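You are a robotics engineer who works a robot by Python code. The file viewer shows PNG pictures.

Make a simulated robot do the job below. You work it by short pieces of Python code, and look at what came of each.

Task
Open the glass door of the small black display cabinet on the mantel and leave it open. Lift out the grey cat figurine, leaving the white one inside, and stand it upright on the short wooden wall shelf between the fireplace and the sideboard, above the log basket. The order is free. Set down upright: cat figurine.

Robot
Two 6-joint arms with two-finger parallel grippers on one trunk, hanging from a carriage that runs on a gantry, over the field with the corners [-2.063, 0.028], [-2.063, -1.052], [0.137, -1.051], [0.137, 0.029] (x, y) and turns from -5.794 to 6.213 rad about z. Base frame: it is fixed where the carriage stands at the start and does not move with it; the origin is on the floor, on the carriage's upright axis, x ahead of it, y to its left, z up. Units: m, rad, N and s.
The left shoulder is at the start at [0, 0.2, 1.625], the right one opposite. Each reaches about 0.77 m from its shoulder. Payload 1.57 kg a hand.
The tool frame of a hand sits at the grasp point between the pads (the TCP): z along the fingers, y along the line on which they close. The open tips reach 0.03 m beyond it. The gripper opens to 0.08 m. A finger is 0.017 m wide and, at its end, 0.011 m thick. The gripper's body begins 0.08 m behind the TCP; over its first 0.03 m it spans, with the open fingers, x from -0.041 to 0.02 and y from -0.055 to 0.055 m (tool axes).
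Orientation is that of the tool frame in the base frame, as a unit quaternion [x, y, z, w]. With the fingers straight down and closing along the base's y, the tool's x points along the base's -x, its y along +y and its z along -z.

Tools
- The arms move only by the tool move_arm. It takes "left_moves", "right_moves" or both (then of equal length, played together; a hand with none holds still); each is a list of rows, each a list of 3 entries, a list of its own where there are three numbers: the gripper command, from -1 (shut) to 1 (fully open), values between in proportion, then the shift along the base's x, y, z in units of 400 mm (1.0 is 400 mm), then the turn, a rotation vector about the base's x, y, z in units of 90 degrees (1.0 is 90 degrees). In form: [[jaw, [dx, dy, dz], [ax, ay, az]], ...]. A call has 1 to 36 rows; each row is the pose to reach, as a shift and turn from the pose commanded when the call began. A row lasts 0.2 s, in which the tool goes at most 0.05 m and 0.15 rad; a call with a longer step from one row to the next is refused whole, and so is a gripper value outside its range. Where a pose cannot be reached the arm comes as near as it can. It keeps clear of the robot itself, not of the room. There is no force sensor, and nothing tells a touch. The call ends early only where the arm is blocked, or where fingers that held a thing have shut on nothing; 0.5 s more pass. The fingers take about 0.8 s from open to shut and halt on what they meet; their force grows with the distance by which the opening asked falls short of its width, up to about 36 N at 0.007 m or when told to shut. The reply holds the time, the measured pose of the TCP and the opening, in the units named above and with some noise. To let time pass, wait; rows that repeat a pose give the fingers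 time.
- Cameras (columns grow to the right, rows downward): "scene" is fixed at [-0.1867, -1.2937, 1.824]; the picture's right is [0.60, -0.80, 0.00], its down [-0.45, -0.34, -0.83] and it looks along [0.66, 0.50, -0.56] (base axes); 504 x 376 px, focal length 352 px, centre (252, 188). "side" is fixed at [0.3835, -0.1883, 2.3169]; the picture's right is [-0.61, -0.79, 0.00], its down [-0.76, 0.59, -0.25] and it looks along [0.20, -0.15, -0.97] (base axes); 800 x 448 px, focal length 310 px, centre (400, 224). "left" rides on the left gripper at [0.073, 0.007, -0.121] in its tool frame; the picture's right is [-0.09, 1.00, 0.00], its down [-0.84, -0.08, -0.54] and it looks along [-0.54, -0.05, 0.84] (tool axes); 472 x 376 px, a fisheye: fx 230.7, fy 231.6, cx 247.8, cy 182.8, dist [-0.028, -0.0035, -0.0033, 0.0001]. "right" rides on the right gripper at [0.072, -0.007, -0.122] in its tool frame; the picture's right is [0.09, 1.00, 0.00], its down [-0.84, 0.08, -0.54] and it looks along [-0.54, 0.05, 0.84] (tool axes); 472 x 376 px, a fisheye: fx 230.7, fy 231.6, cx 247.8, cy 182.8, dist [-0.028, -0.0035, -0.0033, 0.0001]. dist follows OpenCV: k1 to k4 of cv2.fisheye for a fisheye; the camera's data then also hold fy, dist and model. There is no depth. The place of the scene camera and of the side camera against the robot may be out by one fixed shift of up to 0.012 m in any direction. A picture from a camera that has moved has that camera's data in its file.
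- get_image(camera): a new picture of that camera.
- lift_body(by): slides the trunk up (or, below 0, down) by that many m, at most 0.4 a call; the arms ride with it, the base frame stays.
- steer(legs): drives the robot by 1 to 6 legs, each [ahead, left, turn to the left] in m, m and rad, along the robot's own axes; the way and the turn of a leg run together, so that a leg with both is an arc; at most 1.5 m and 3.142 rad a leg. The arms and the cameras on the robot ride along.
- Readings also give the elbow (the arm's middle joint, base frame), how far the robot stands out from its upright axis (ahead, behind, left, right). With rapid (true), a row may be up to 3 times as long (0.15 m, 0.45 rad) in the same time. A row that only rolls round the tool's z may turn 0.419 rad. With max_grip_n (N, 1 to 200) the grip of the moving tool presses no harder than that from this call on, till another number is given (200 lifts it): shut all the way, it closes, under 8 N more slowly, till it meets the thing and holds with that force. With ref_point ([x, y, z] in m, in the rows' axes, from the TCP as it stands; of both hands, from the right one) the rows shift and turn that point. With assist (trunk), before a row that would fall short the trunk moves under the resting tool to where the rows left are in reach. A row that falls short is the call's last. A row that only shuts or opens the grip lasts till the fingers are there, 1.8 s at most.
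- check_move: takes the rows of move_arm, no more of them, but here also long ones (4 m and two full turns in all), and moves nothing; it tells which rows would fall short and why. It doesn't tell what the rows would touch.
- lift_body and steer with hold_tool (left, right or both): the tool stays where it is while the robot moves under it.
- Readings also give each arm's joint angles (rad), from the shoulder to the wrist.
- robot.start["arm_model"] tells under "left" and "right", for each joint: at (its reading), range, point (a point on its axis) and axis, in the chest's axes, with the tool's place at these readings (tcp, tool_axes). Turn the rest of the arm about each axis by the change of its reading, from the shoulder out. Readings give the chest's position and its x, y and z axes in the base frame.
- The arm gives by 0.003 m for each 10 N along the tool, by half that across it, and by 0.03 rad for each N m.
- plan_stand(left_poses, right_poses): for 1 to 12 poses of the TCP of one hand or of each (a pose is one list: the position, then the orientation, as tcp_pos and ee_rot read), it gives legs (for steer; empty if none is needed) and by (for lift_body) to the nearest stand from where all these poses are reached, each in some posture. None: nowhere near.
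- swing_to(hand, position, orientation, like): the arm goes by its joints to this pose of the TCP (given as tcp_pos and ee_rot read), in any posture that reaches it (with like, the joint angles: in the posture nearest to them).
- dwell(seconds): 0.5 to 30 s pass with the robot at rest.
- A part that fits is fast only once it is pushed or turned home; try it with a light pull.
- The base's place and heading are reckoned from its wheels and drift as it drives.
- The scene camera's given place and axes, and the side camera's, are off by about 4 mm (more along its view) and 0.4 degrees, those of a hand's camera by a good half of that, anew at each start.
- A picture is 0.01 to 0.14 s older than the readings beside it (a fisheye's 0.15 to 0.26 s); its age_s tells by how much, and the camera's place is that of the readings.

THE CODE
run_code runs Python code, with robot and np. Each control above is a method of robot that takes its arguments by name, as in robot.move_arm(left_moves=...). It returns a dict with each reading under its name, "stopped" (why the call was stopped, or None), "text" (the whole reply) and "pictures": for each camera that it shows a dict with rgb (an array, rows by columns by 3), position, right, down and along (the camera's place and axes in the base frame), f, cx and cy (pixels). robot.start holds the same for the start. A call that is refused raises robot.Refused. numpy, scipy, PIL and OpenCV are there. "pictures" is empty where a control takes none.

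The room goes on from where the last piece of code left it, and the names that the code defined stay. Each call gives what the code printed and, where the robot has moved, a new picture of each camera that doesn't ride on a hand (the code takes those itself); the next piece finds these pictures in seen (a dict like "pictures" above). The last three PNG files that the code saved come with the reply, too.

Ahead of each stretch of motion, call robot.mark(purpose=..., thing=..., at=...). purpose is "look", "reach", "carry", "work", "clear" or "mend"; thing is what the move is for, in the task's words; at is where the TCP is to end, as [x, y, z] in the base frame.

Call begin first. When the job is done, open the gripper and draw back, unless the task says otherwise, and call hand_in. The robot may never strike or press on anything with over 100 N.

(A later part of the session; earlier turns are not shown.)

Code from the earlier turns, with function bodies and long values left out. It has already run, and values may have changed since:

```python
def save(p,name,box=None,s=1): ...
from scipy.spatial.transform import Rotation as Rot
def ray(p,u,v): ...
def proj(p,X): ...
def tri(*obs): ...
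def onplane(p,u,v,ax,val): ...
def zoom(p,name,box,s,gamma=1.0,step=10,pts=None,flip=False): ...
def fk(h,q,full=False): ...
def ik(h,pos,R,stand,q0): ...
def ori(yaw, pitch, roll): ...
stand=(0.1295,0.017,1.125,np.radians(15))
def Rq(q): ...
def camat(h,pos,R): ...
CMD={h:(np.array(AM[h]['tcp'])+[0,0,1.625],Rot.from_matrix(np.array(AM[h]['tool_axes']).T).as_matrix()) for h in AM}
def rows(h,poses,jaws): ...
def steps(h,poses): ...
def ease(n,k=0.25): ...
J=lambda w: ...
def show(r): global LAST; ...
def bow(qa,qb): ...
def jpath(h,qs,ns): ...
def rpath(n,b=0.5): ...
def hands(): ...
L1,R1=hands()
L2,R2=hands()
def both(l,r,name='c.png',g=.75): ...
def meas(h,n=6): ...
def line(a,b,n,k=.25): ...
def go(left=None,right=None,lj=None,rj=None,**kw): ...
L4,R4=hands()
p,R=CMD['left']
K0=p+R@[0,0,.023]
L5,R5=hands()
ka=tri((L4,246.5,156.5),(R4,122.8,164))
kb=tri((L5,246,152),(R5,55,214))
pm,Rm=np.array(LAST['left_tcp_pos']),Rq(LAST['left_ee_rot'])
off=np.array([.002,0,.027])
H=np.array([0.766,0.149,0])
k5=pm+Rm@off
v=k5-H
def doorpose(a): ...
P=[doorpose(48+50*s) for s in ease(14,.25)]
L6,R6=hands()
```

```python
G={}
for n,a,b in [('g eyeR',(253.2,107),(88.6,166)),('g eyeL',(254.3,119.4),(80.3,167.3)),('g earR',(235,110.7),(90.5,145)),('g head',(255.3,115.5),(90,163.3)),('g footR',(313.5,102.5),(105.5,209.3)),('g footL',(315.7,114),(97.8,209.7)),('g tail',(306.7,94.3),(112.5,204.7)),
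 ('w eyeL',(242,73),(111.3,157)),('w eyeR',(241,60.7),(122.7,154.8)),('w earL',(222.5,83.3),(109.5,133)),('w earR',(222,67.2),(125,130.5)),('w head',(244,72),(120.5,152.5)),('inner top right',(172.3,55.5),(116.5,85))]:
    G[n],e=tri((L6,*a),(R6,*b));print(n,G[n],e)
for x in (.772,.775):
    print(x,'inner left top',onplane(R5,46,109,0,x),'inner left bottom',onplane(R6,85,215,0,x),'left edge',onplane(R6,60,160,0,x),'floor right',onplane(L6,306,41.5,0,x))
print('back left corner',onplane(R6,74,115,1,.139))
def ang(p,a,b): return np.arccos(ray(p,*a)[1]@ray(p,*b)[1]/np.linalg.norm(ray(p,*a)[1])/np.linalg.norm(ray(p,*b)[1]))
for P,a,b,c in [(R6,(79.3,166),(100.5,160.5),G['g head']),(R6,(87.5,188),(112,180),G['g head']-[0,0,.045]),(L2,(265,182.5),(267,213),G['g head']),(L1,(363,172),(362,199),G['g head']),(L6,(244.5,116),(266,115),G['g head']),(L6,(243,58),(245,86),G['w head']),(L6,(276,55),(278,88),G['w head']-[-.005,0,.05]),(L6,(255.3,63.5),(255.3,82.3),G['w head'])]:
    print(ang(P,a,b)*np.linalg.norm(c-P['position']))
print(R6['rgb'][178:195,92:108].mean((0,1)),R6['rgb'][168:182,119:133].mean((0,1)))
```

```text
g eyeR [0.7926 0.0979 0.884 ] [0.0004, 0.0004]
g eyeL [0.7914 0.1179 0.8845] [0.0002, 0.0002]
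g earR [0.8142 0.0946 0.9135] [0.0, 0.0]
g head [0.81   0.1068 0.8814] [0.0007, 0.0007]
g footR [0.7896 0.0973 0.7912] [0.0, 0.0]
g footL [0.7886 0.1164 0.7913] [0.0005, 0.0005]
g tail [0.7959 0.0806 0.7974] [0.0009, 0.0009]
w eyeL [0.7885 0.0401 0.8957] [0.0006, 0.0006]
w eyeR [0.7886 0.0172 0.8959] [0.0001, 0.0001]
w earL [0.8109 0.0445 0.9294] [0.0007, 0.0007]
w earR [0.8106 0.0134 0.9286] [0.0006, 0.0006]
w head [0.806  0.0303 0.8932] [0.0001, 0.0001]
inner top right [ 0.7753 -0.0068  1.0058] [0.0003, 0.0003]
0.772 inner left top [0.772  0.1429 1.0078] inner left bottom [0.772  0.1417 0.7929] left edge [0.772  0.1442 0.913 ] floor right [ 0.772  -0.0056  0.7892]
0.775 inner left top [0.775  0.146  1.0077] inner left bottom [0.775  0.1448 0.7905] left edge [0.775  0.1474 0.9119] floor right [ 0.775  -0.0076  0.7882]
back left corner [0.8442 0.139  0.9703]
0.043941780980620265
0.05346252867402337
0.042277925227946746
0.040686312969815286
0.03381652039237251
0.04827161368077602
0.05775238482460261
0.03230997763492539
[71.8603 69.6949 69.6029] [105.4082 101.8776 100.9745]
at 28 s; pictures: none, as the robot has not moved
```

```python
stand=(0.1315,0.0176,1.1246,0.2603)
HC=np.array([0.811,0.107,0.875]);RG=ori(22,8,-172)
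pre=HC-RG@[0,0,.115]
def bez(ps,s):
    ps=[np.array(p,float) for p in ps]
    while len(ps)>1: ps=[a*(1-s)+b*s for a,b in zip(ps,ps[1:])]
    return ps[0]
n=16;PR=[];q=LAST['right_joint angles']
for s in ease(n,.2):
    p=bez([CMD['right'][0],(0.585,-0.03,0.935),(0.60,0.018,0.905),pre],s)
    R=ori(np.interp(s,[0,.8,1],[-4.2,22,22]),np.interp(s,[0,.4,1],[0,1,8]),-172);PR.append((p,R))
    q,e=ik('right',p,R,stand,q);print(p,q,round(e,4))
print(ik('right',HC-RG@[0,0,.02],RG,stand,q))
p,R=CMD['left'];PL=line(CMD['left'],(np.array([0.522,0.243,0.90]),ori(-20,2,-90)),9,.3)
q=LAST['left_joint angles']
for p,R in PL:
    q,e=ik('left',p,R,stand,q);print('L',q,round(e,4))
PL=PL+[PL[-1]]*(n-len(PL))
print(steps('right',PR),robot.check_move(left_moves=rows('left',PL,0),right_moves=rows('right',PR,0))['text'])
```

```text
[ 0.6014 -0.1646  0.9502] [ 0.1297 -0.1189  0.      2.4126 -0.2929 -0.7449 -2.7838] 0.0
[ 0.5997 -0.1499  0.9484] [ 0.0774 -0.1231  0.      2.4094 -0.3397 -0.7467 -2.7478] 0.0
[ 0.5976 -0.1269  0.9451] [-0.0008 -0.1252  0.      2.3981 -0.405  -0.7488 -2.6964] 0.0
[ 0.5962 -0.1002  0.9406] [-0.083  -0.1205  0.      2.375  -0.4644 -0.7476 -2.6473] 0.0
[ 0.5963 -0.0761  0.9358] [-0.1462 -0.1093  0.      2.3439 -0.4981 -0.7399 -2.6161] 0.0
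[ 0.5982 -0.0545  0.9307] [-0.1909 -0.0928  0.      2.3064 -0.5075 -0.7246 -2.6024] 0.0
[ 0.602  -0.0351  0.9255] [-0.2189 -0.0702  0.      2.2655 -0.4901 -0.7084 -2.61  ] 0.0
[ 0.6078 -0.0177  0.9202] [-0.2322 -0.0395  0.      2.2243 -0.4417 -0.7024 -2.6447] 0.0
[ 0.6159 -0.002   0.915 ] [-0.2334 -0.0038  0.      2.1762 -0.3755 -0.6919 -2.6944] 0.0
[0.6264 0.0123 0.9099] [-0.2247  0.0378  0.      2.1199 -0.2936 -0.6788 -2.758 ] 0.0
[0.6395 0.0254 0.905 ] [-0.2085  0.0863  0.      2.0535 -0.1985 -0.6645 -2.8345] 0.0
[0.6553 0.0375 0.9004] [-0.1925  0.1432  0.      1.9739 -0.1132 -0.6509 -2.9048] 0.0
[0.6739 0.0489 0.8962] [-0.1991  0.2098  0.      1.8781 -0.1259 -0.6383 -2.8919] 0.0
[0.6906 0.0575 0.8932] [-0.1999  0.2685  0.      1.791  -0.13   -0.6225 -2.8863] 0.0
[0.7016 0.0626 0.8915] [-0.199   0.3067  0.      1.7326 -0.1306 -0.6099 -2.8844] 0.0
[0.7054 0.0643 0.891 ] [-0.1985  0.3201  0.      1.712  -0.1306 -0.6051 -2.8839] 0.0
(array([-0.1828,  0.6456,  0.    ,  1.093 , -0.1912, -0.3129, -2.8117]), np.float64(7.584865774972847e-09))
L [ 0.0586  0.2713  0.      1.7134  1.2004 -0.9484  0.5471] 0.0
L [ 0.068   0.2452  0.      1.7528  1.1862 -0.9464  0.5657] 0.0
L [ 0.0839  0.2034  0.      1.8145  1.1644 -0.9435  0.5937] 0.0
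L [ 0.1026  0.1584  0.      1.8783  1.1428 -0.9407  0.6209] 0.0
L [ 0.1225  0.1145  0.      1.9384  1.1237 -0.9383  0.6443] 0.0
L [ 0.1438  0.0713  0.      1.995   1.1073 -0.9362  0.6642] 0.0
L [ 0.1647  0.0327  0.      2.0436  1.0948 -0.9347  0.679 ] 0.0
L [ 0.1781  0.0094  0.      2.072   1.0883 -0.9339  0.6866] 0.0
L [ 0.1828  0.0016  0.      2.0812  1.0864 -0.9337  0.6889] 0.0
(np.float64(0.027076555804306374), 0.04740431269986154) every row is in reach
at 28 s; pictures: scene, side
```

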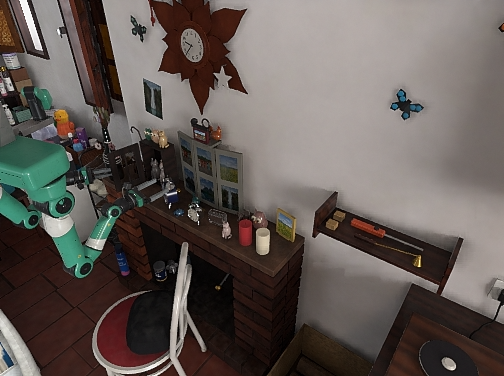

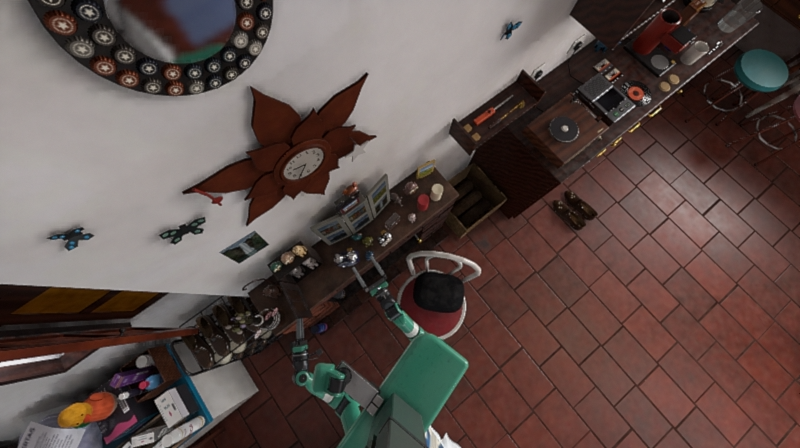

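```python
RG=ori(22,8,-174);PR=[]
for s in ease(n,.2):
    p=bez([CMD['right'][0],(0.585,-0.03,0.935),(0.60,0.018,0.905),pre],s)
    PR.append((p,ori(np.interp(s,[0,.8,1],[-4.2,22,22]),np.interp(s,[0,.4,1],[0,1,8]),-172-2*s)))
robot.mark(purpose='clear',thing='glass door of the display cabinet',at=PL[-1][0].tolist())
r=robot.move_arm(left_moves=[[J(.032),[0,0,0],[0,0,0]]]);print(r['left_opening'])
assert r['left_opening']>.025
robot.mark(purpose='reach',thing='grey cat figurine',at=(HC-RG@[0,0,.02]).tolist())
go(left=PL,right=PR,lj=J(.032),rj=np.interp(np.arange(n),[0,9],[1,J(.052)]))
L7,R7=hands();both(L7,R7)
zoom(L7,'a.png',(160,20,330,150),7,.55)
zoom(R7,'b.png',(160,60,360,240),6,.55)
```

```text
0.0318
time_s: 32.7
left_tcp_pos: [0.5233, 0.2416, 0.8997]
left_ee_rot: [-0.412, 0.591, -0.569, 0.397]
left_opening: 0.0318
left_joint angles: [0.183, 0.003, 0.0, 2.079, 1.087, -0.937, 0.688]
left_elbow: [0.1134, 0.2272, 0.8202]
right_tcp_pos: [0.7052, 0.0639, 0.8901]
right_ee_rot: [0.747, 0.104, 0.637, -0.158]
right_opening: 0.0518
right_joint angles: [-0.201, 0.314, 0.0, 1.712, -0.14, -0.599, -2.911]
right_elbow: [0.2945, -0.12, 0.8466]
left joints allow a turn about the tool's z of: [3.665, -2.269]
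right joints allow a turn about the tool's z of: [5.934, 0.0]
trunk travel left (down, up): [-0.124, 0.512]
robot x, y, heading: [0.1312, 0.0129, 0.262]
stands out: [0.6, 0.094, 0.305, 0.274]
chest position: [0.1315, 0.0172, 1.1247]
chest axes: [[0.9663, 0.2574, 0.0], [-0.2574, 0.9663, 0.0], [0.0, 0.0, 1.0]]
cmd [0.522 0.243 0.9  ] [0.7054 0.0643 0.891 ]
at 33 s; pictures: scene, side, c.png, a.png, b.png
```

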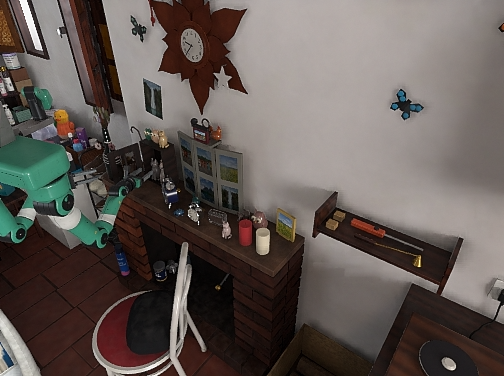

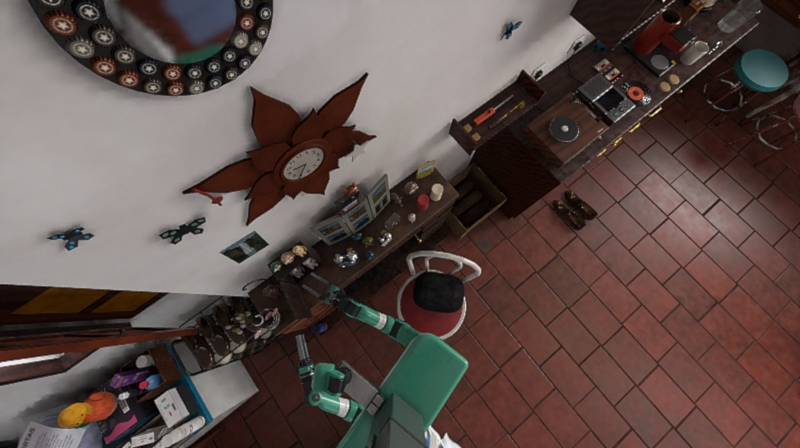

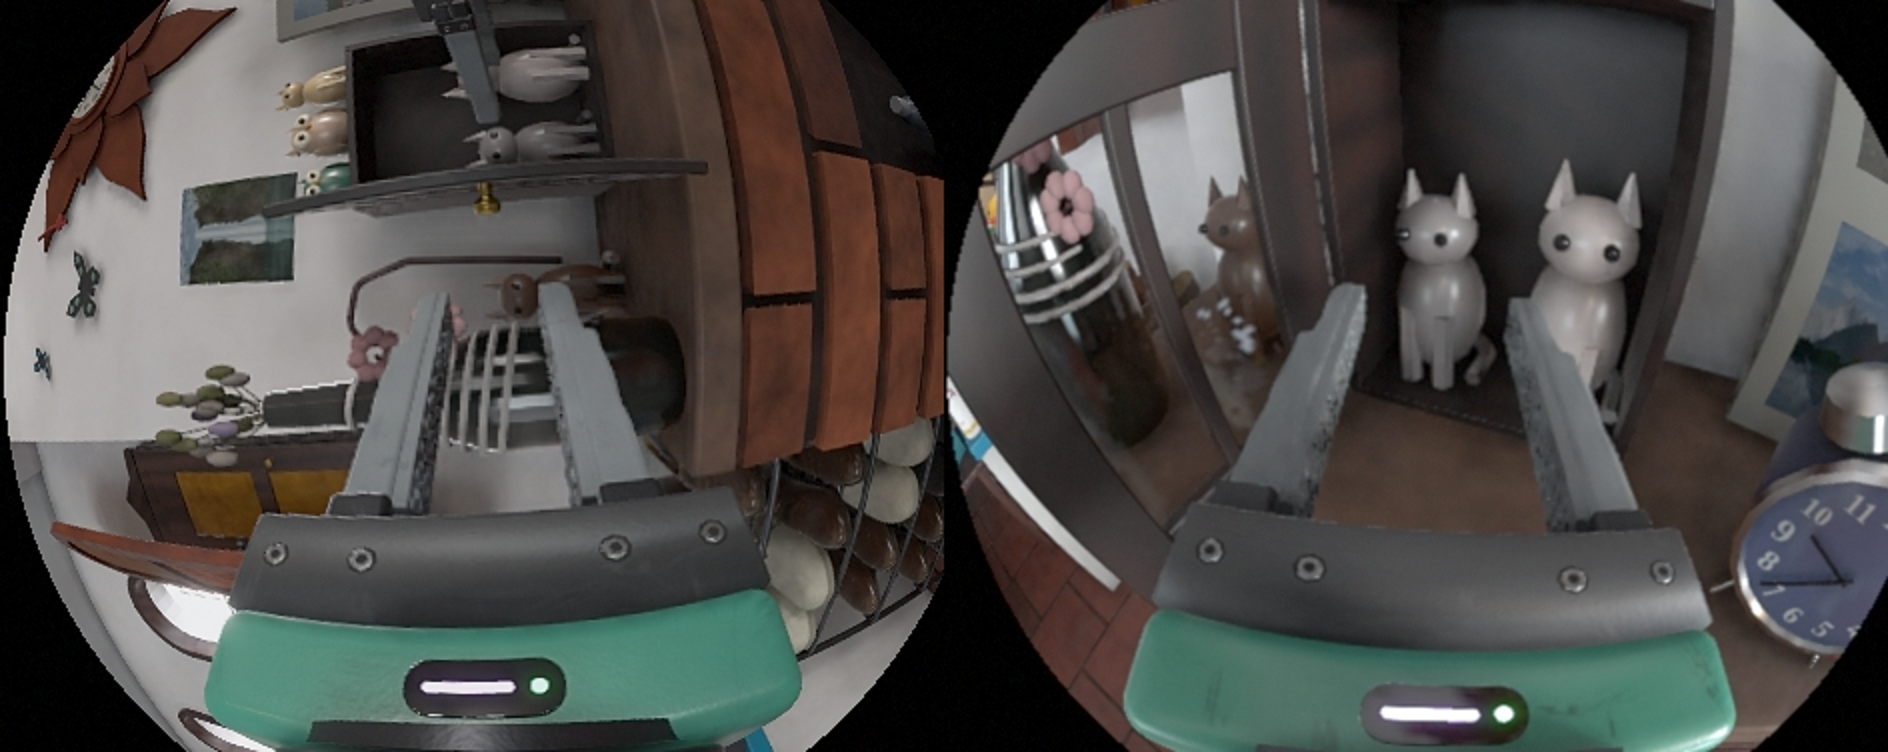

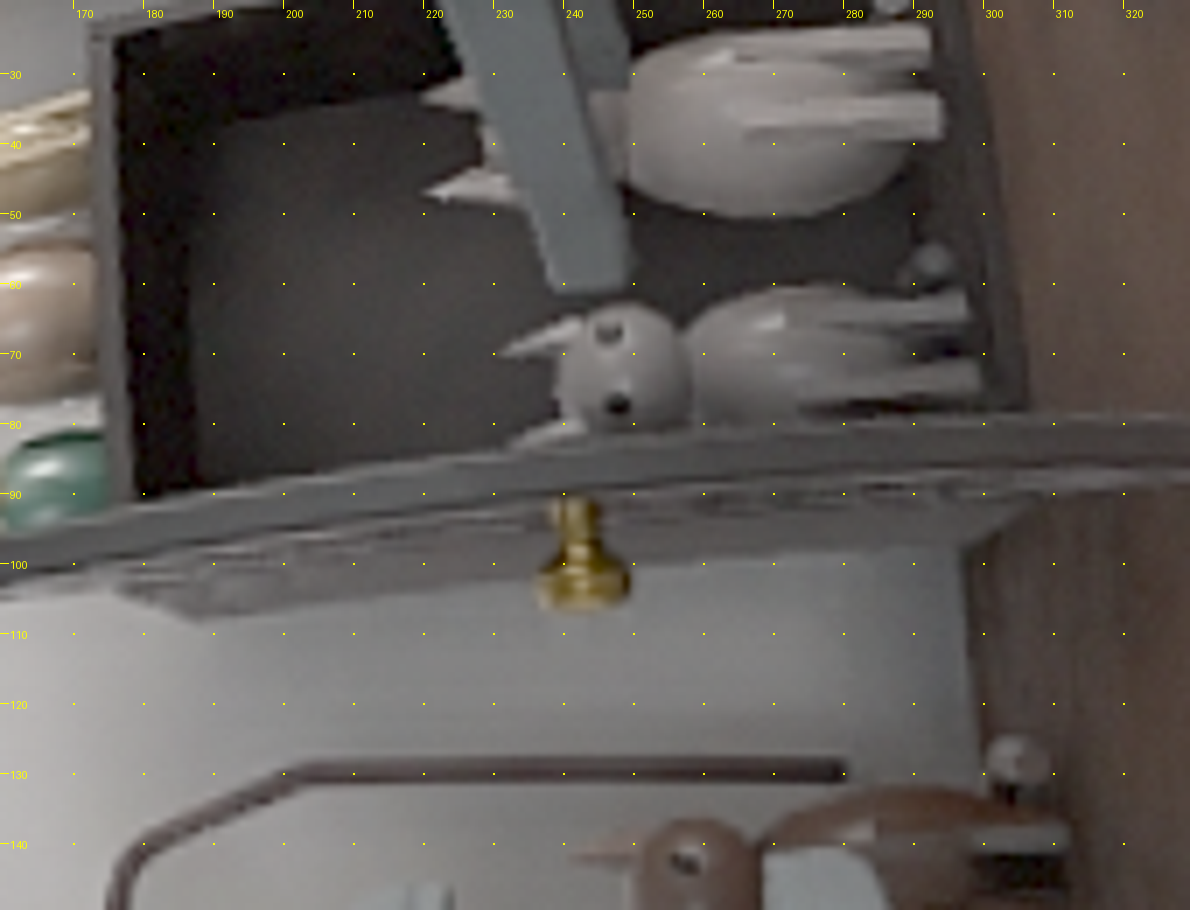

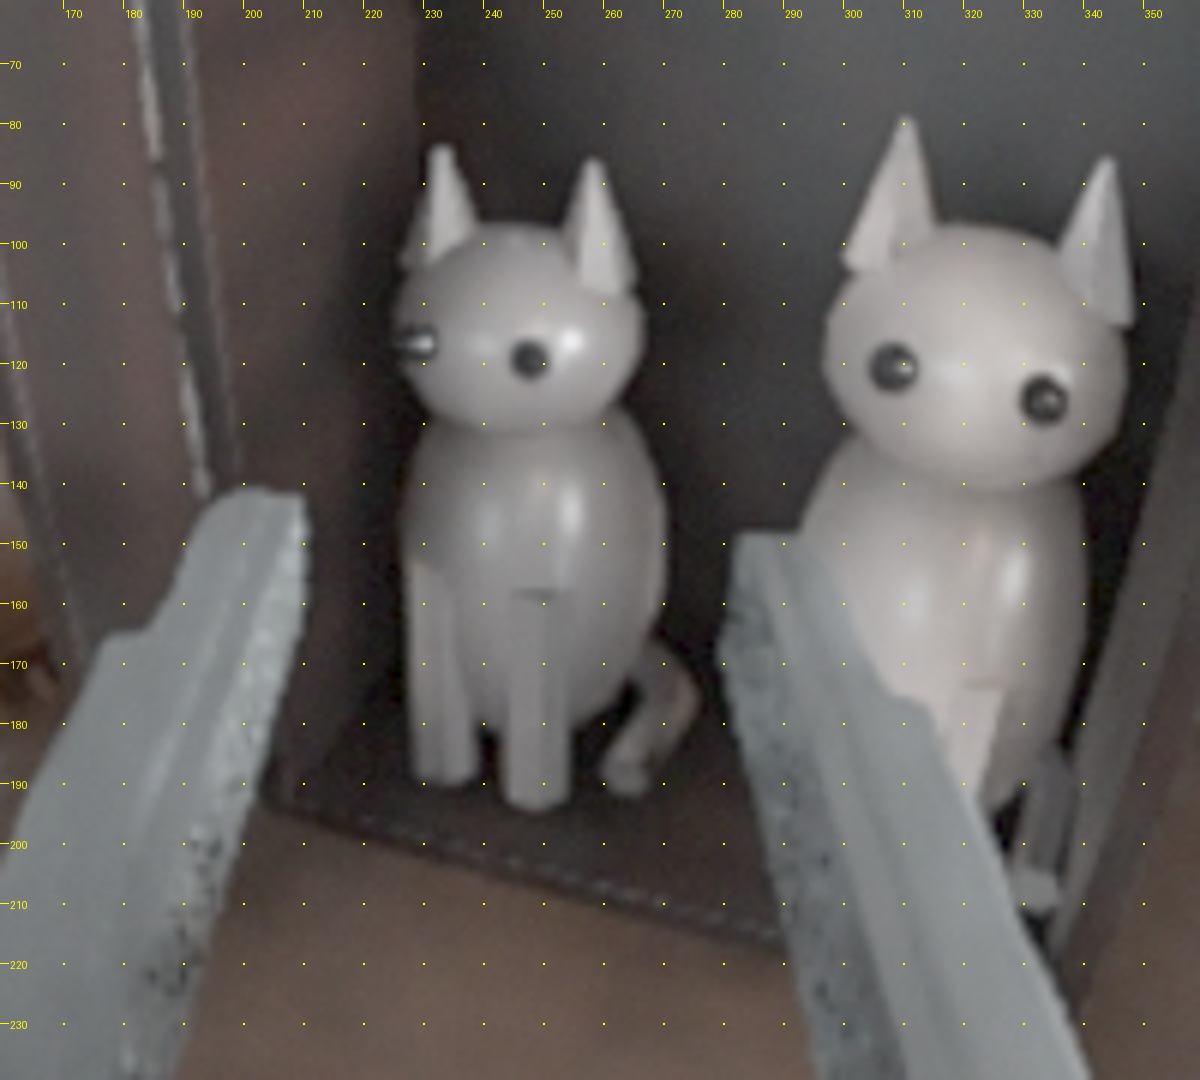

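```python
def pose(h): return np.array(LAST[h+'_tcp_pos']),Rq(LAST[h+'_ee_rot'])
pm,Rm=pose('right')
for n,o in [('head',[(R7,246,113.7),(L7,248.8,72.8),(L6,255.3,115.5),(R6,90,163.3)]),('head2',[(R7,246,113.7),(L7,248.8,72.8)]),('eyeR',[(R7,247.5,119.2),(L7,246.5,66.8)]),('eyeL',[(R7,229.3,116.5),(L7,247.7,77)]),('earR',[(R7,258.3,85.5),(L7,230.5,70)]),('earL',[(R7,233,83),(L7,232,83.5)]),('footR',[(R7,248.7,192),(L7,297.5,63.3)]),('footL',[(R7,233.5,188),(L7,299.3,73.3)]),('tip top outer',[(R7,197,141.5),(L7,238,61)]),('w head',[(R7,322,118.5),(L6,244,72)])]:
    X,e=tri(*o);print(n,X,e,'tool',Rm.T@(X-pm))
    if n=='head2':HCm=X
d=np.linalg.norm(HCm-R7['position']);print('head width',2*d*np.sin(ang(R7,(225,113),(267,114.5))/2))
print('body width',2*np.linalg.norm(HCm+[.004,0,-.047]-R7['position'])*np.sin(ang(R7,(226.3,149),(270.5,151))/2))
for x in (.772,.775):print('wall',onplane(R7,193,90,0,x),onplane(R7,199,135,0,x),onplane(R7,209,192,0,x))
print('front edge',onplane(R7,250,206,2,.79),onplane(R7,250,209.5,2,.782),'back corner',onplane(R7,228.5,75,1,.141))
def ontool(P,u,v,ax,val):
    o,d=ray(P,u,v);o=Rm.T@(o-pm);d=Rm.T@d;return o+d*(val-o[ax])/d[ax]
for uv in [(210,142),(282,148.5),(194,145),(297,153),(184,164),(176,165),(314,177)]:print(uv,ontool(R7,*uv,0,.0075))
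print(ontool(R7,246,113.7,2,.113))
```

```text
head [0.8076 0.1067 0.8819] [0.0021, 0.0016, 0.001, 0.0017] tool [ 0.007  -0.0023  0.111 ]
head2 [0.8032 0.1067 0.8829] [0.0011, 0.0011] tool [ 0.0073 -0.004   0.1069]
eyeR [0.7869 0.0988 0.8857] [0.0004, 0.0004] tool [ 0.0077 -0.0028  0.0886]
eyeL [0.7875 0.1181 0.8855] [0.0003, 0.0003] tool [ 0.0067 -0.0205  0.0963]
earR [0.8069 0.0957 0.9146] [0.0003, 0.0003] tool [0.0396 0.0042 0.1018]
earL [0.8075 0.1226 0.9144] [0.0002, 0.0002] tool [ 0.0383 -0.0205  0.1123]
footR [0.7854 0.0977 0.7942] [0.0006, 0.0006] tool [-0.0827  0.0072  0.0994]
footL [0.7858 0.1173 0.7935] [0.0009, 0.0009] tool [-0.0842 -0.0108  0.1071]
tip top outer [0.7167 0.1085 0.8988] [0.0001, 0.0001] tool [ 0.0084 -0.0382  0.0258]
w head [0.8034 0.0315 0.893 ] [0.0, 0.0] tool [0.0207 0.0648 0.0779]
head width 0.042553934052472306
body width 0.05013046364260409
wall [0.772  0.1463 0.9165] [0.772  0.1459 0.8684] [0.772  0.1443 0.7908]
wall [0.775  0.1485 0.9154] [0.775  0.1481 0.8664] [0.775  0.1464 0.7875]
front edge [0.7694 0.0901 0.79  ] [0.7713 0.0908 0.782 ] back corner [0.8353 0.141  0.915 ]
(210, 142) [ 0.0075 -0.0293  0.0287]
(282, 148.5) [0.0075 0.0219 0.028 ]
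(194, 145) [ 0.0075 -0.0395  0.0218]
(297, 153) [0.0075 0.032  0.023 ]
(184, 164) [ 0.0075 -0.0397 -0.0057]
(176, 165) [ 0.0075 -0.0442 -0.0075]
(314, 177) [ 0.0075  0.0366 -0.0084]
[ 0.0065 -0.0044  0.113 ]
at 33 s; pictures: none, as the robot has not moved
```

```python
p,R=CMD['right'];tgt=p+R@[0.001,0.001,0.064]
go(right=line(CMD['right'],(tgt,R),7,.3),rj=J(.0482))
L8,R8=hands();both(L8,R8)
zoom(L8,'a.png',(190,20,320,120),8,.55)
zoom(R8,'b.png',(160,80,360,260),6,.55)
```

```text
time_s: 34.5
left_tcp_pos: [0.5232, 0.2416, 0.8997]
left_ee_rot: [-0.412, 0.591, -0.569, 0.397]
left_opening: 0.0318
left_joint angles: [0.183, 0.003, 0.0, 2.079, 1.087, -0.937, 0.688]
left_elbow: [0.1134, 0.2272, 0.8202]
right_tcp_pos: [0.7641, 0.0872, 0.8825]
right_ee_rot: [0.747, 0.104, 0.637, -0.158]
right_opening: 0.0478
right_joint angles: [-0.187, 0.522, 0.0, 1.33, -0.157, -0.422, -2.885]
right_elbow: [0.3442, -0.0958, 0.8794]
right joints allow a turn about the tool's z of: [5.934, 0.0]
trunk travel left (down, up): [-0.124, 0.512]
robot x, y, heading: [0.1312, 0.0129, 0.262]
stands out: [0.664, 0.094, 0.305, 0.273]
chest position: [0.1315, 0.0172, 1.1247]
chest axes: [[0.9663, 0.2574, 0.0], [-0.2574, 0.9663, 0.0], [0.0, 0.0, 1.0]]
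cmd [0.522 0.243 0.9  ] [0.7647 0.0871 0.883 ]
at 35 s; pictures: scene, side, c.png, a.png, b.png
```

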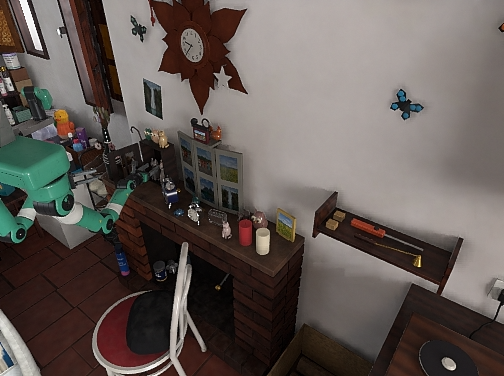

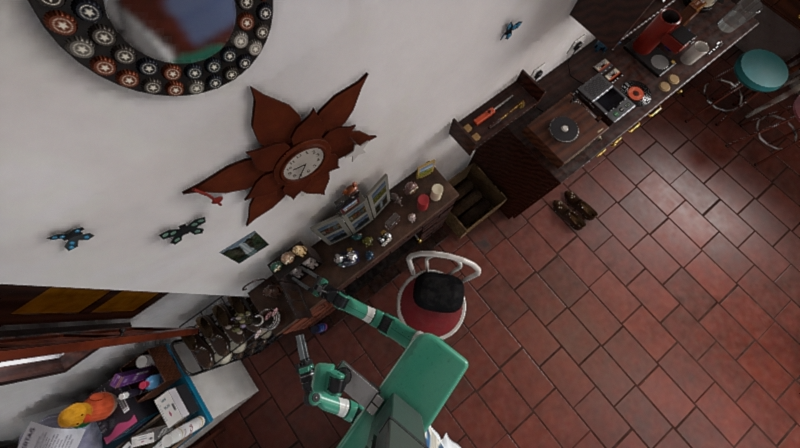

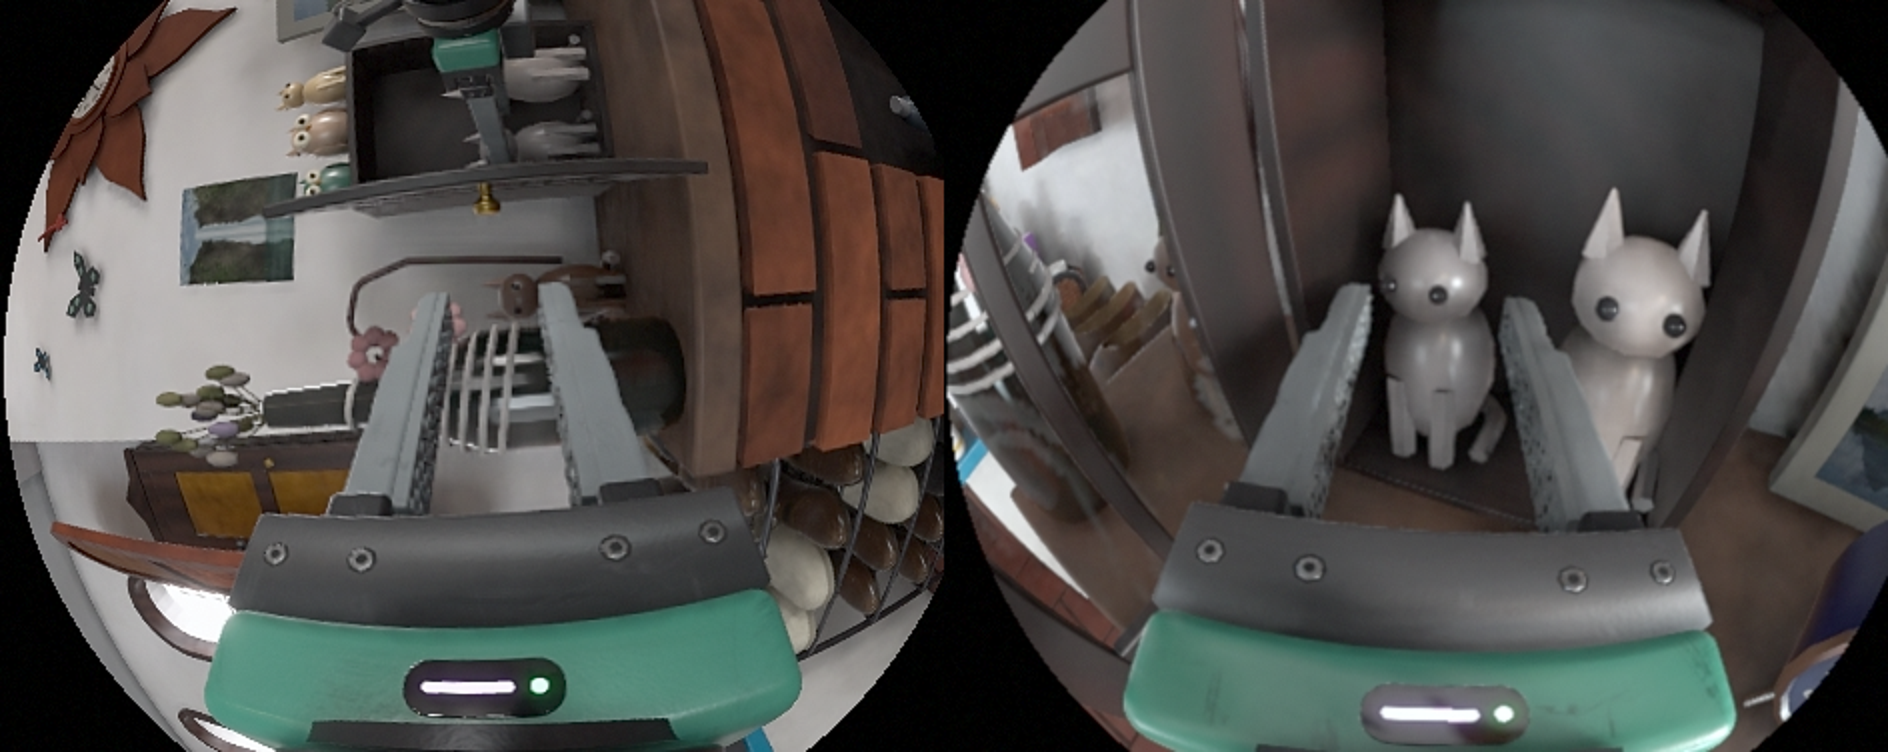

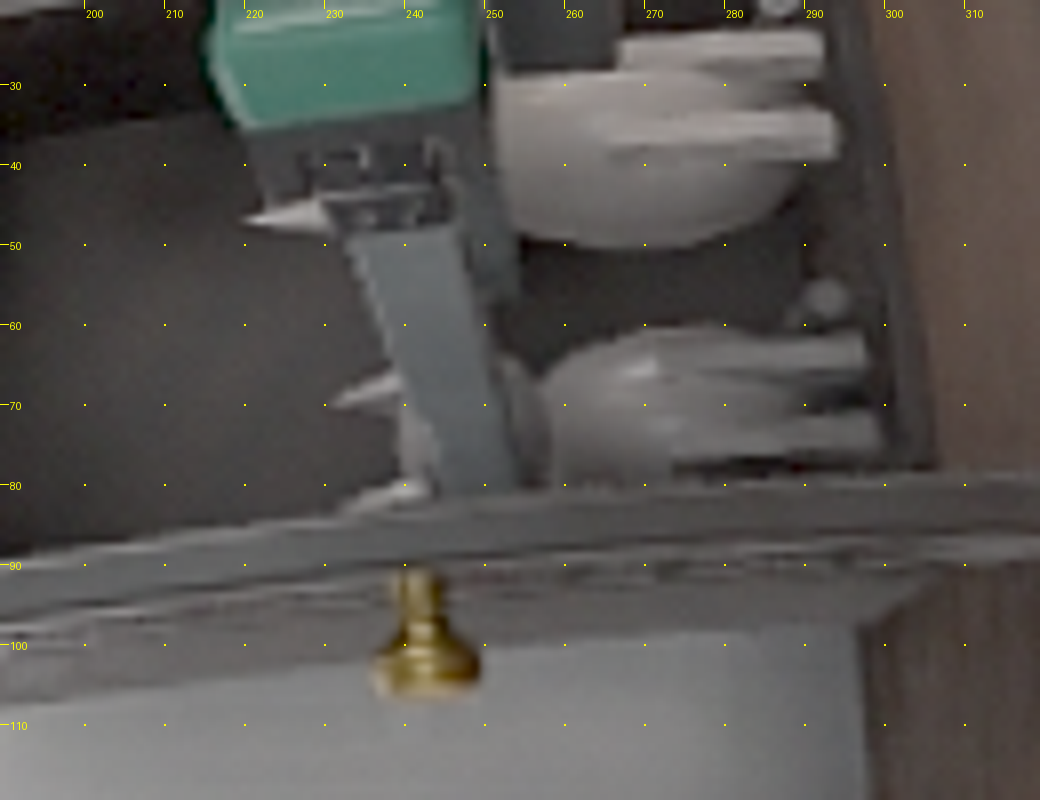

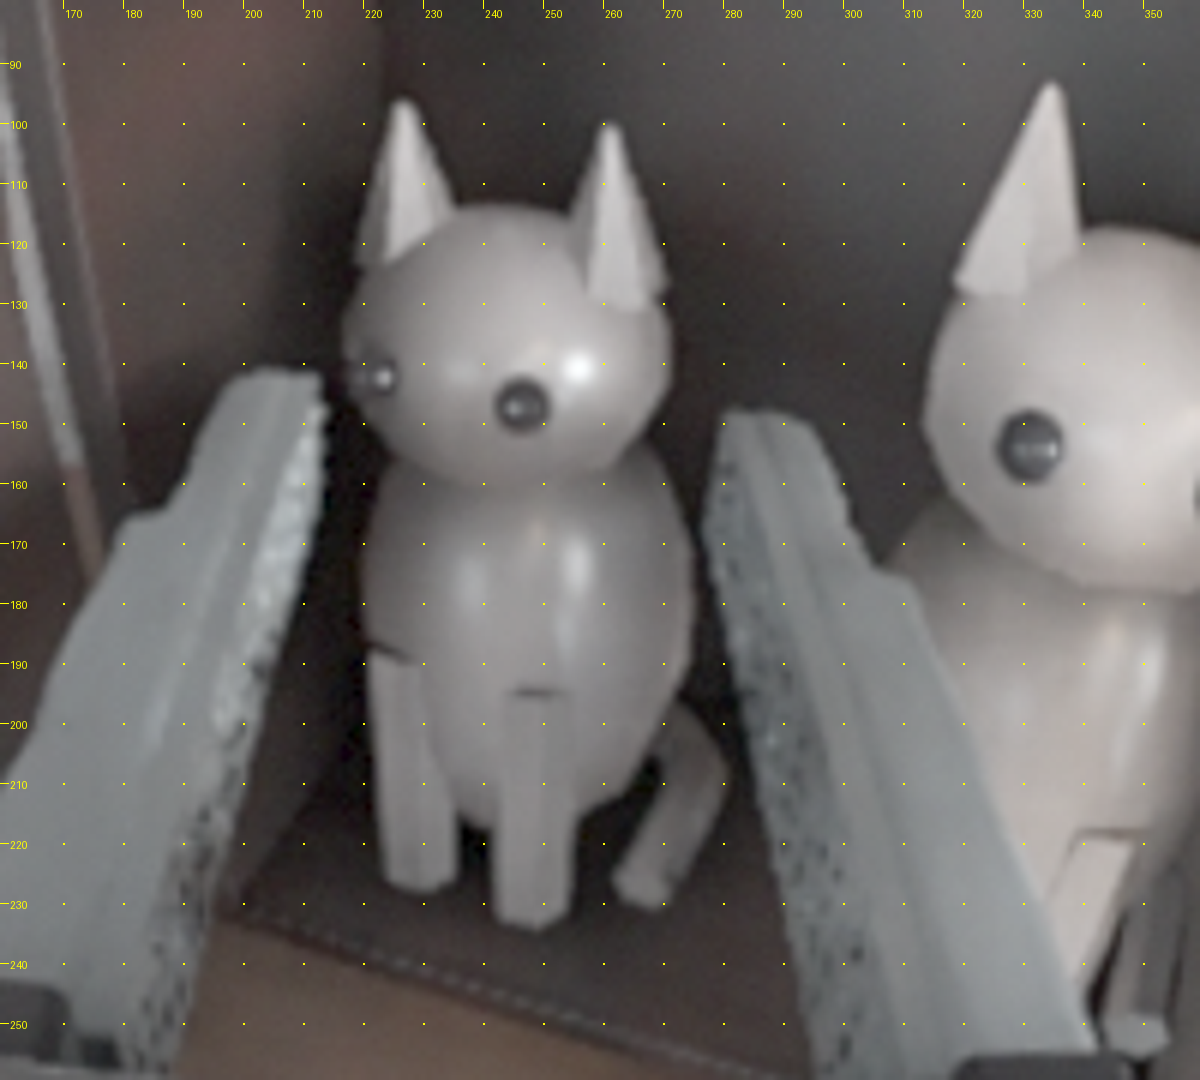

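```python
pm,Rm=pose('right')
for n,o in [('head',[(R8,244,137),(L8,248.8,72.8)]),('head RR',[(R8,244,137),(R7,246,113.7)]),('eyeR',[(R8,246.3,147),(L8,246.5,66.8)]),('eyeR RR',[(R8,246.3,147),(R7,247.5,119.2)]),('earR',[(R8,261,99.5),(L8,230.5,70)]),('earR RR',[(R8,261,99.5),(R7,258.3,85.5)]),('earL RR',[(R8,226.5,95.7),(R7,233,83)]),('w eye',[(R8,331,153.7),(R7,308.3,120.7)]),('foot',[(R8,248,231),(R7,248.7,192)]),('corner',[(R8,200,229),(R7,209,192)])]:
    X,e=tri(*o);print(n,X,e,'tool',Rm.T@(X-pm))
for z in (.044,.048):print([ontool(R8,*uv,2,z) for uv in [(216.5,135),(271.3,138)]])
print([ontool(R8,*uv,0,.0075) for uv in [(213,142),(279.7,148),(313,148)]])
```

```text
head [0.8043 0.1064 0.8825] [0.0008, 0.0008] tool [ 0.0058 -0.0035  0.044 ]
head RR [0.8004 0.1056 0.8854] [0.0004, 0.0004] tool [ 0.0081 -0.0044  0.0398]
eyeR [0.7881 0.0983 0.8854] [0.0001, 0.0001] tool [ 0.0063 -0.002   0.0258]
eyeR RR [0.7856 0.0978 0.8869] [0.0005, 0.0005] tool [ 0.0074 -0.0026  0.0231]
earR [0.8081 0.0952 0.9144] [0.0005, 0.0005] tool [0.0384 0.005  0.039 ]
earR RR [0.7961 0.0913 0.9181] [0.0005, 0.0005] tool [0.0402 0.0039 0.026 ]
earL RR [0.8006 0.1184 0.9166] [0.0006, 0.0006] tool [ 0.0382 -0.0195  0.0403]
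w eye [0.7822 0.0418 0.8976] [0.0001, 0.0001] tool [ 0.02    0.047  -0.0022]
foot [0.7872 0.0983 0.7933] [0.0004, 0.0004] tool [-0.0845  0.0072  0.0376]
corner [0.7754 0.1461 0.7872] [0.0005, 0.0005] tool [-0.0947 -0.0408  0.0453]
[array([ 0.0065, -0.025 ,  0.044 ]), array([0.0078, 0.0169, 0.044 ])]
[array([ 0.0049, -0.0254,  0.048 ]), array([0.0062, 0.0174, 0.048 ])]
[array([ 0.0075, -0.0255,  0.0275]), array([0.0075, 0.0213, 0.0269]), array([0.0075, 0.0479, 0.0338])]
at 35 s; pictures: none, as the robot has not moved
```

```python
p,R=CMD['right'];tgt=p+R@[0.002,-0.0002,0.027]
robot.mark(purpose='reach',thing='grey cat figurine',at=tgt.tolist())
go(right=line(CMD['right'],(tgt,R),6,.3),rj=J(.0482))
L9,R9=hands();both(L9,R9)
zoom(L9,'a.png',(190,20,320,120),8,.55)
zoom(R9,'b.png',(160,90,360,270),6,.55)
print('expected eye',proj(R9,tri((R8,246.3,147),(R7,247.5,119.2))[0]))
```

```text
time_s: 36.2
left_tcp_pos: [0.5233, 0.2416, 0.8998]
left_ee_rot: [-0.412, 0.591, -0.569, 0.397]
left_opening: 0.0318
left_joint angles: [0.183, 0.003, 0.0, 2.079, 1.087, -0.937, 0.688]
left_elbow: [0.1134, 0.2272, 0.8202]
right_tcp_pos: [0.7913, 0.0974, 0.8791]
right_ee_rot: [0.747, 0.104, 0.638, -0.158]
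right_opening: 0.0478
right_joint angles: [-0.182, 0.63, 0.0, 1.124, -0.187, -0.326, -2.852]
right_elbow: [0.3686, -0.0887, 0.9008]
right joints allow a turn about the tool's z of: [5.76, -0.175]
trunk travel left (down, up): [-0.124, 0.512]
robot x, y, heading: [0.1312, 0.0129, 0.262]
stands out: [0.691, 0.094, 0.305, 0.273]
chest position: [0.1315, 0.0172, 1.1247]
chest axes: [[0.9663, 0.2574, 0.0001], [-0.2574, 0.9663, 0.0], [-0.0001, 0.0, 1.0]]
cmd [0.522 0.243 0.9  ] [0.7898 0.0972 0.8812]
expected eye [243.9098 169.7292]
at 36 s; pictures: scene, side, c.png, a.png, b.png
```

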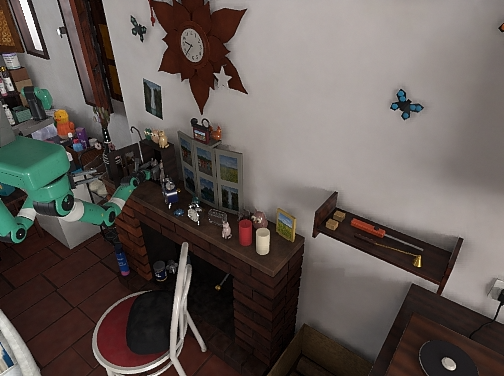

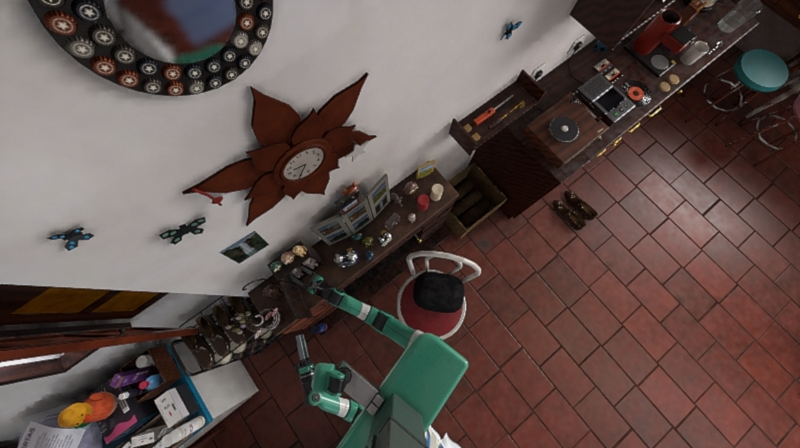

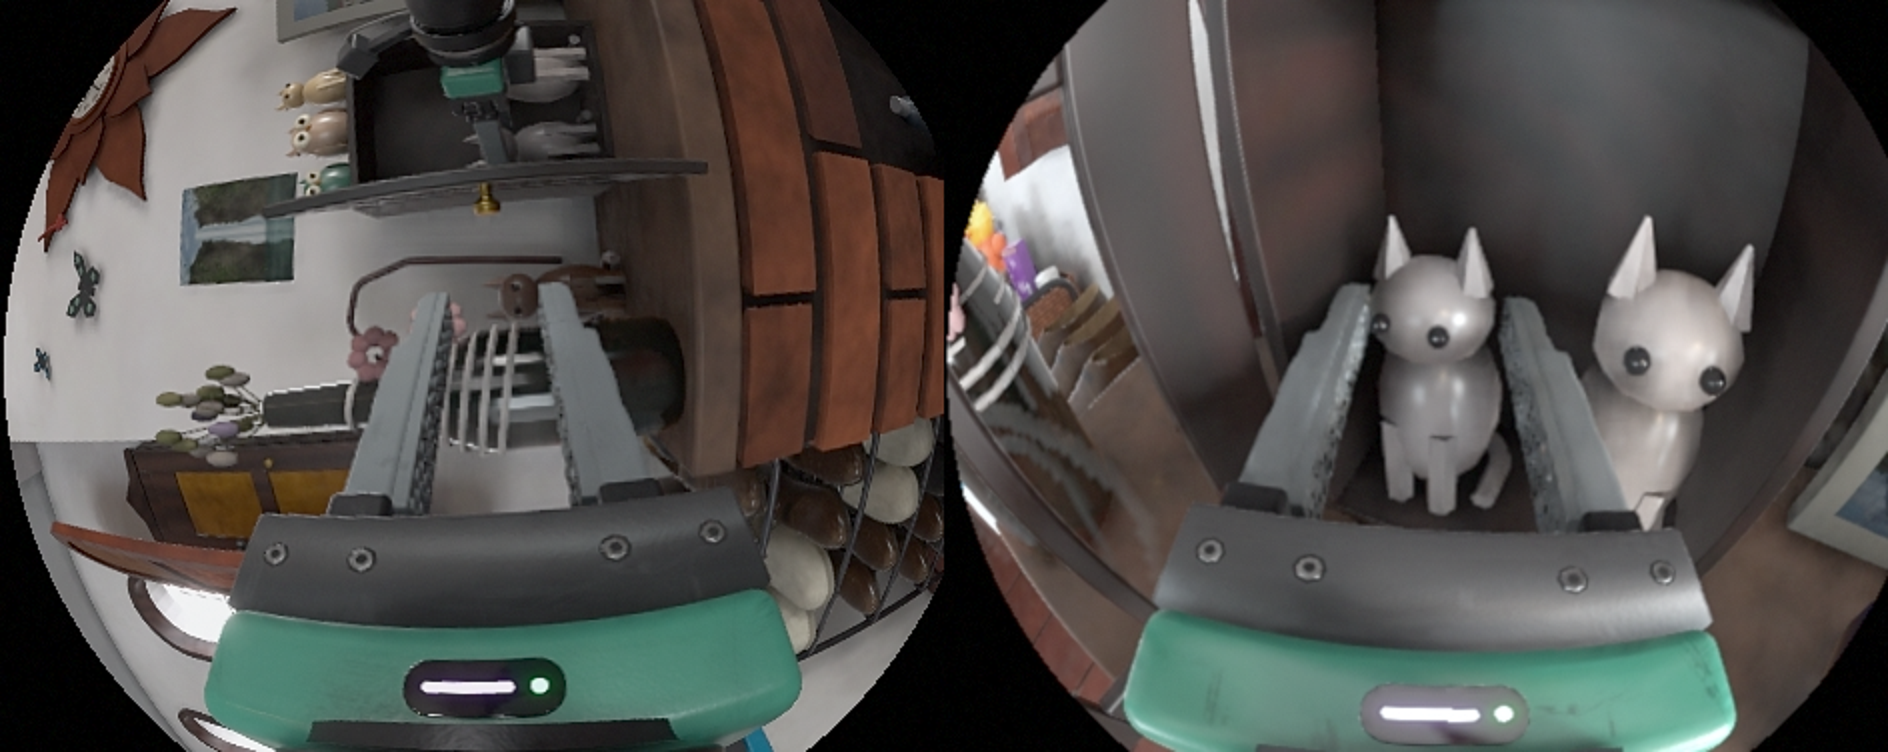

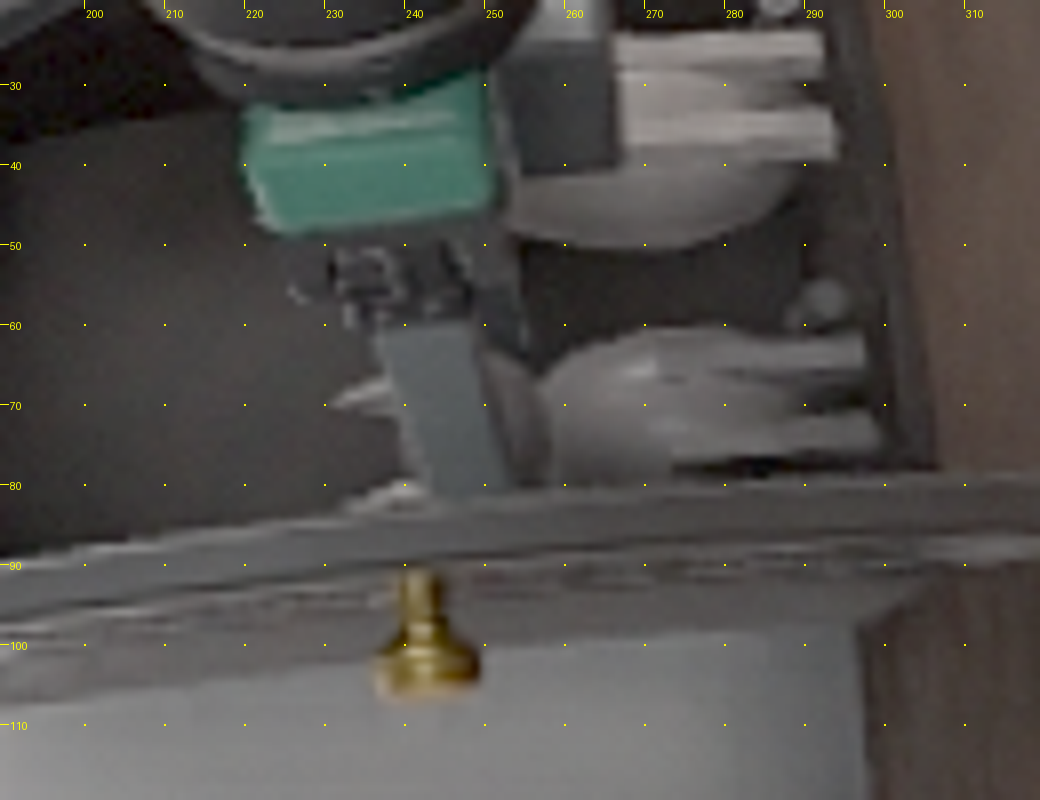

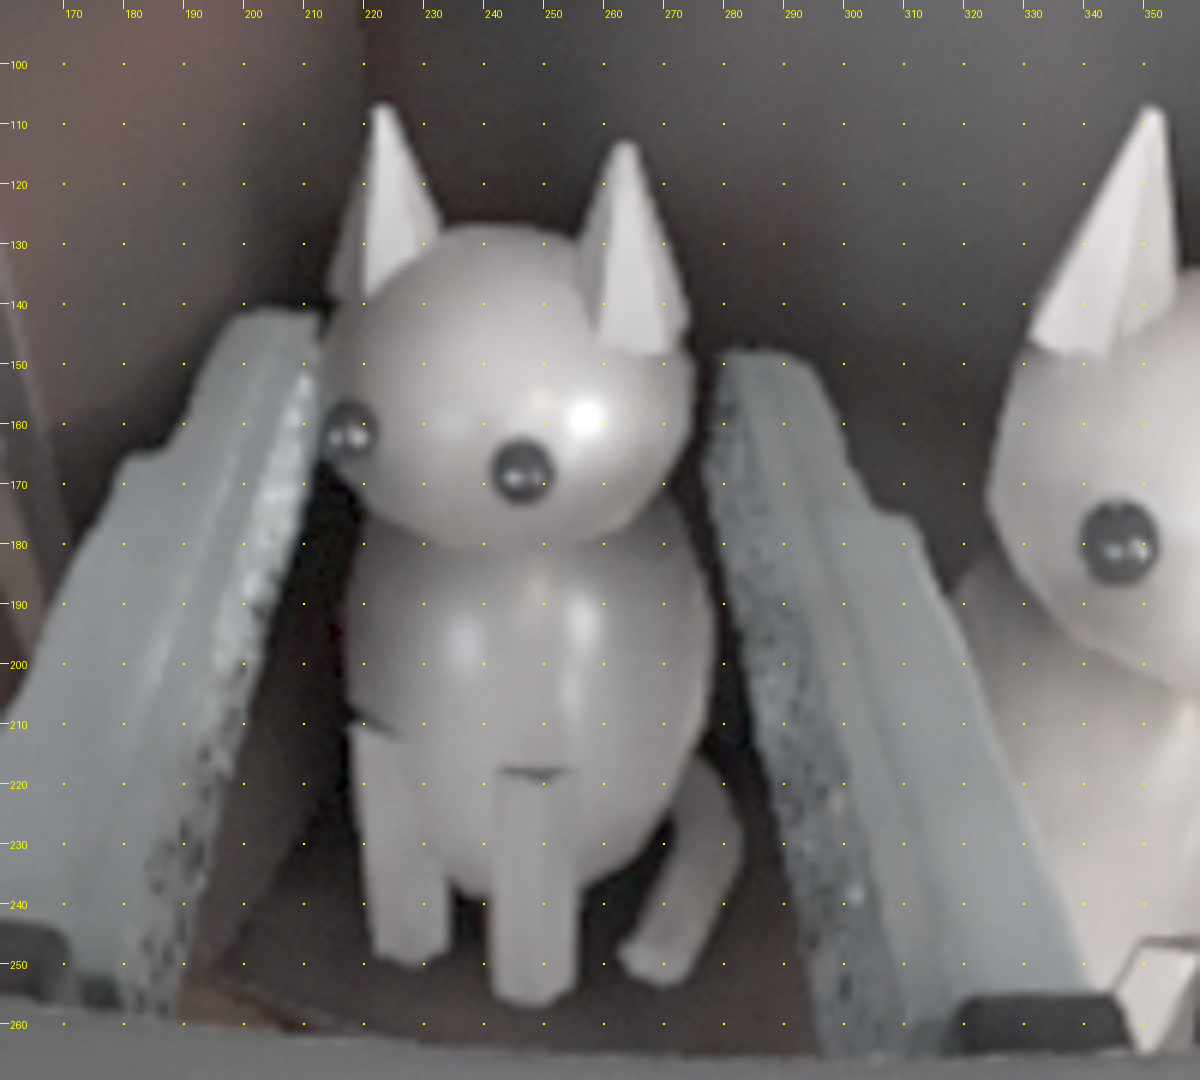

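```python
p,R=CMD['right'];tgt=p+R@[0.0,0,0]
go(right=[(tgt,R)],rj=-1,max_grip_n=20)
L10,R10=hands()
zoom(L10,'a.png',(190,20,320,120),8,.55)
zoom(R10,'b.png',(160,90,360,270),6,.55)
GRASP=CMD['right'];GRASPm=pose('right')
```

```text
time_s: 36.9
left_tcp_pos: [0.5232, 0.2416, 0.8998]
left_ee_rot: [-0.412, 0.591, -0.569, 0.397]
left_opening: 0.0318
left_joint angles: [0.183, 0.003, 0.0, 2.079, 1.087, -0.937, 0.688]
left_elbow: [0.1134, 0.2272, 0.8202]
right_tcp_pos: [0.7912, 0.0975, 0.879]
right_ee_rot: [0.746, 0.105, 0.638, -0.158]
right_opening: 0.0429
right_joint angles: [-0.182, 0.63, 0.0, 1.122, -0.19, -0.326, -2.85]
right_elbow: [0.3686, -0.0887, 0.9008]
right joints allow a turn about the tool's z of: [5.76, -0.175]
trunk travel left (down, up): [-0.124, 0.512]
robot x, y, heading: [0.1312, 0.0129, 0.262]
stands out: [0.691, 0.094, 0.306, 0.273]
chest position: [0.1314, 0.0173, 1.1247]
chest axes: [[0.9663, 0.2574, 0.0], [-0.2574, 0.9663, 0.0], [0.0, 0.0, 1.0]]
cmd [0.522 0.243 0.9  ] [0.7898 0.0972 0.8812]
at 37 s; pictures: scene, side, a.png, b.png
```

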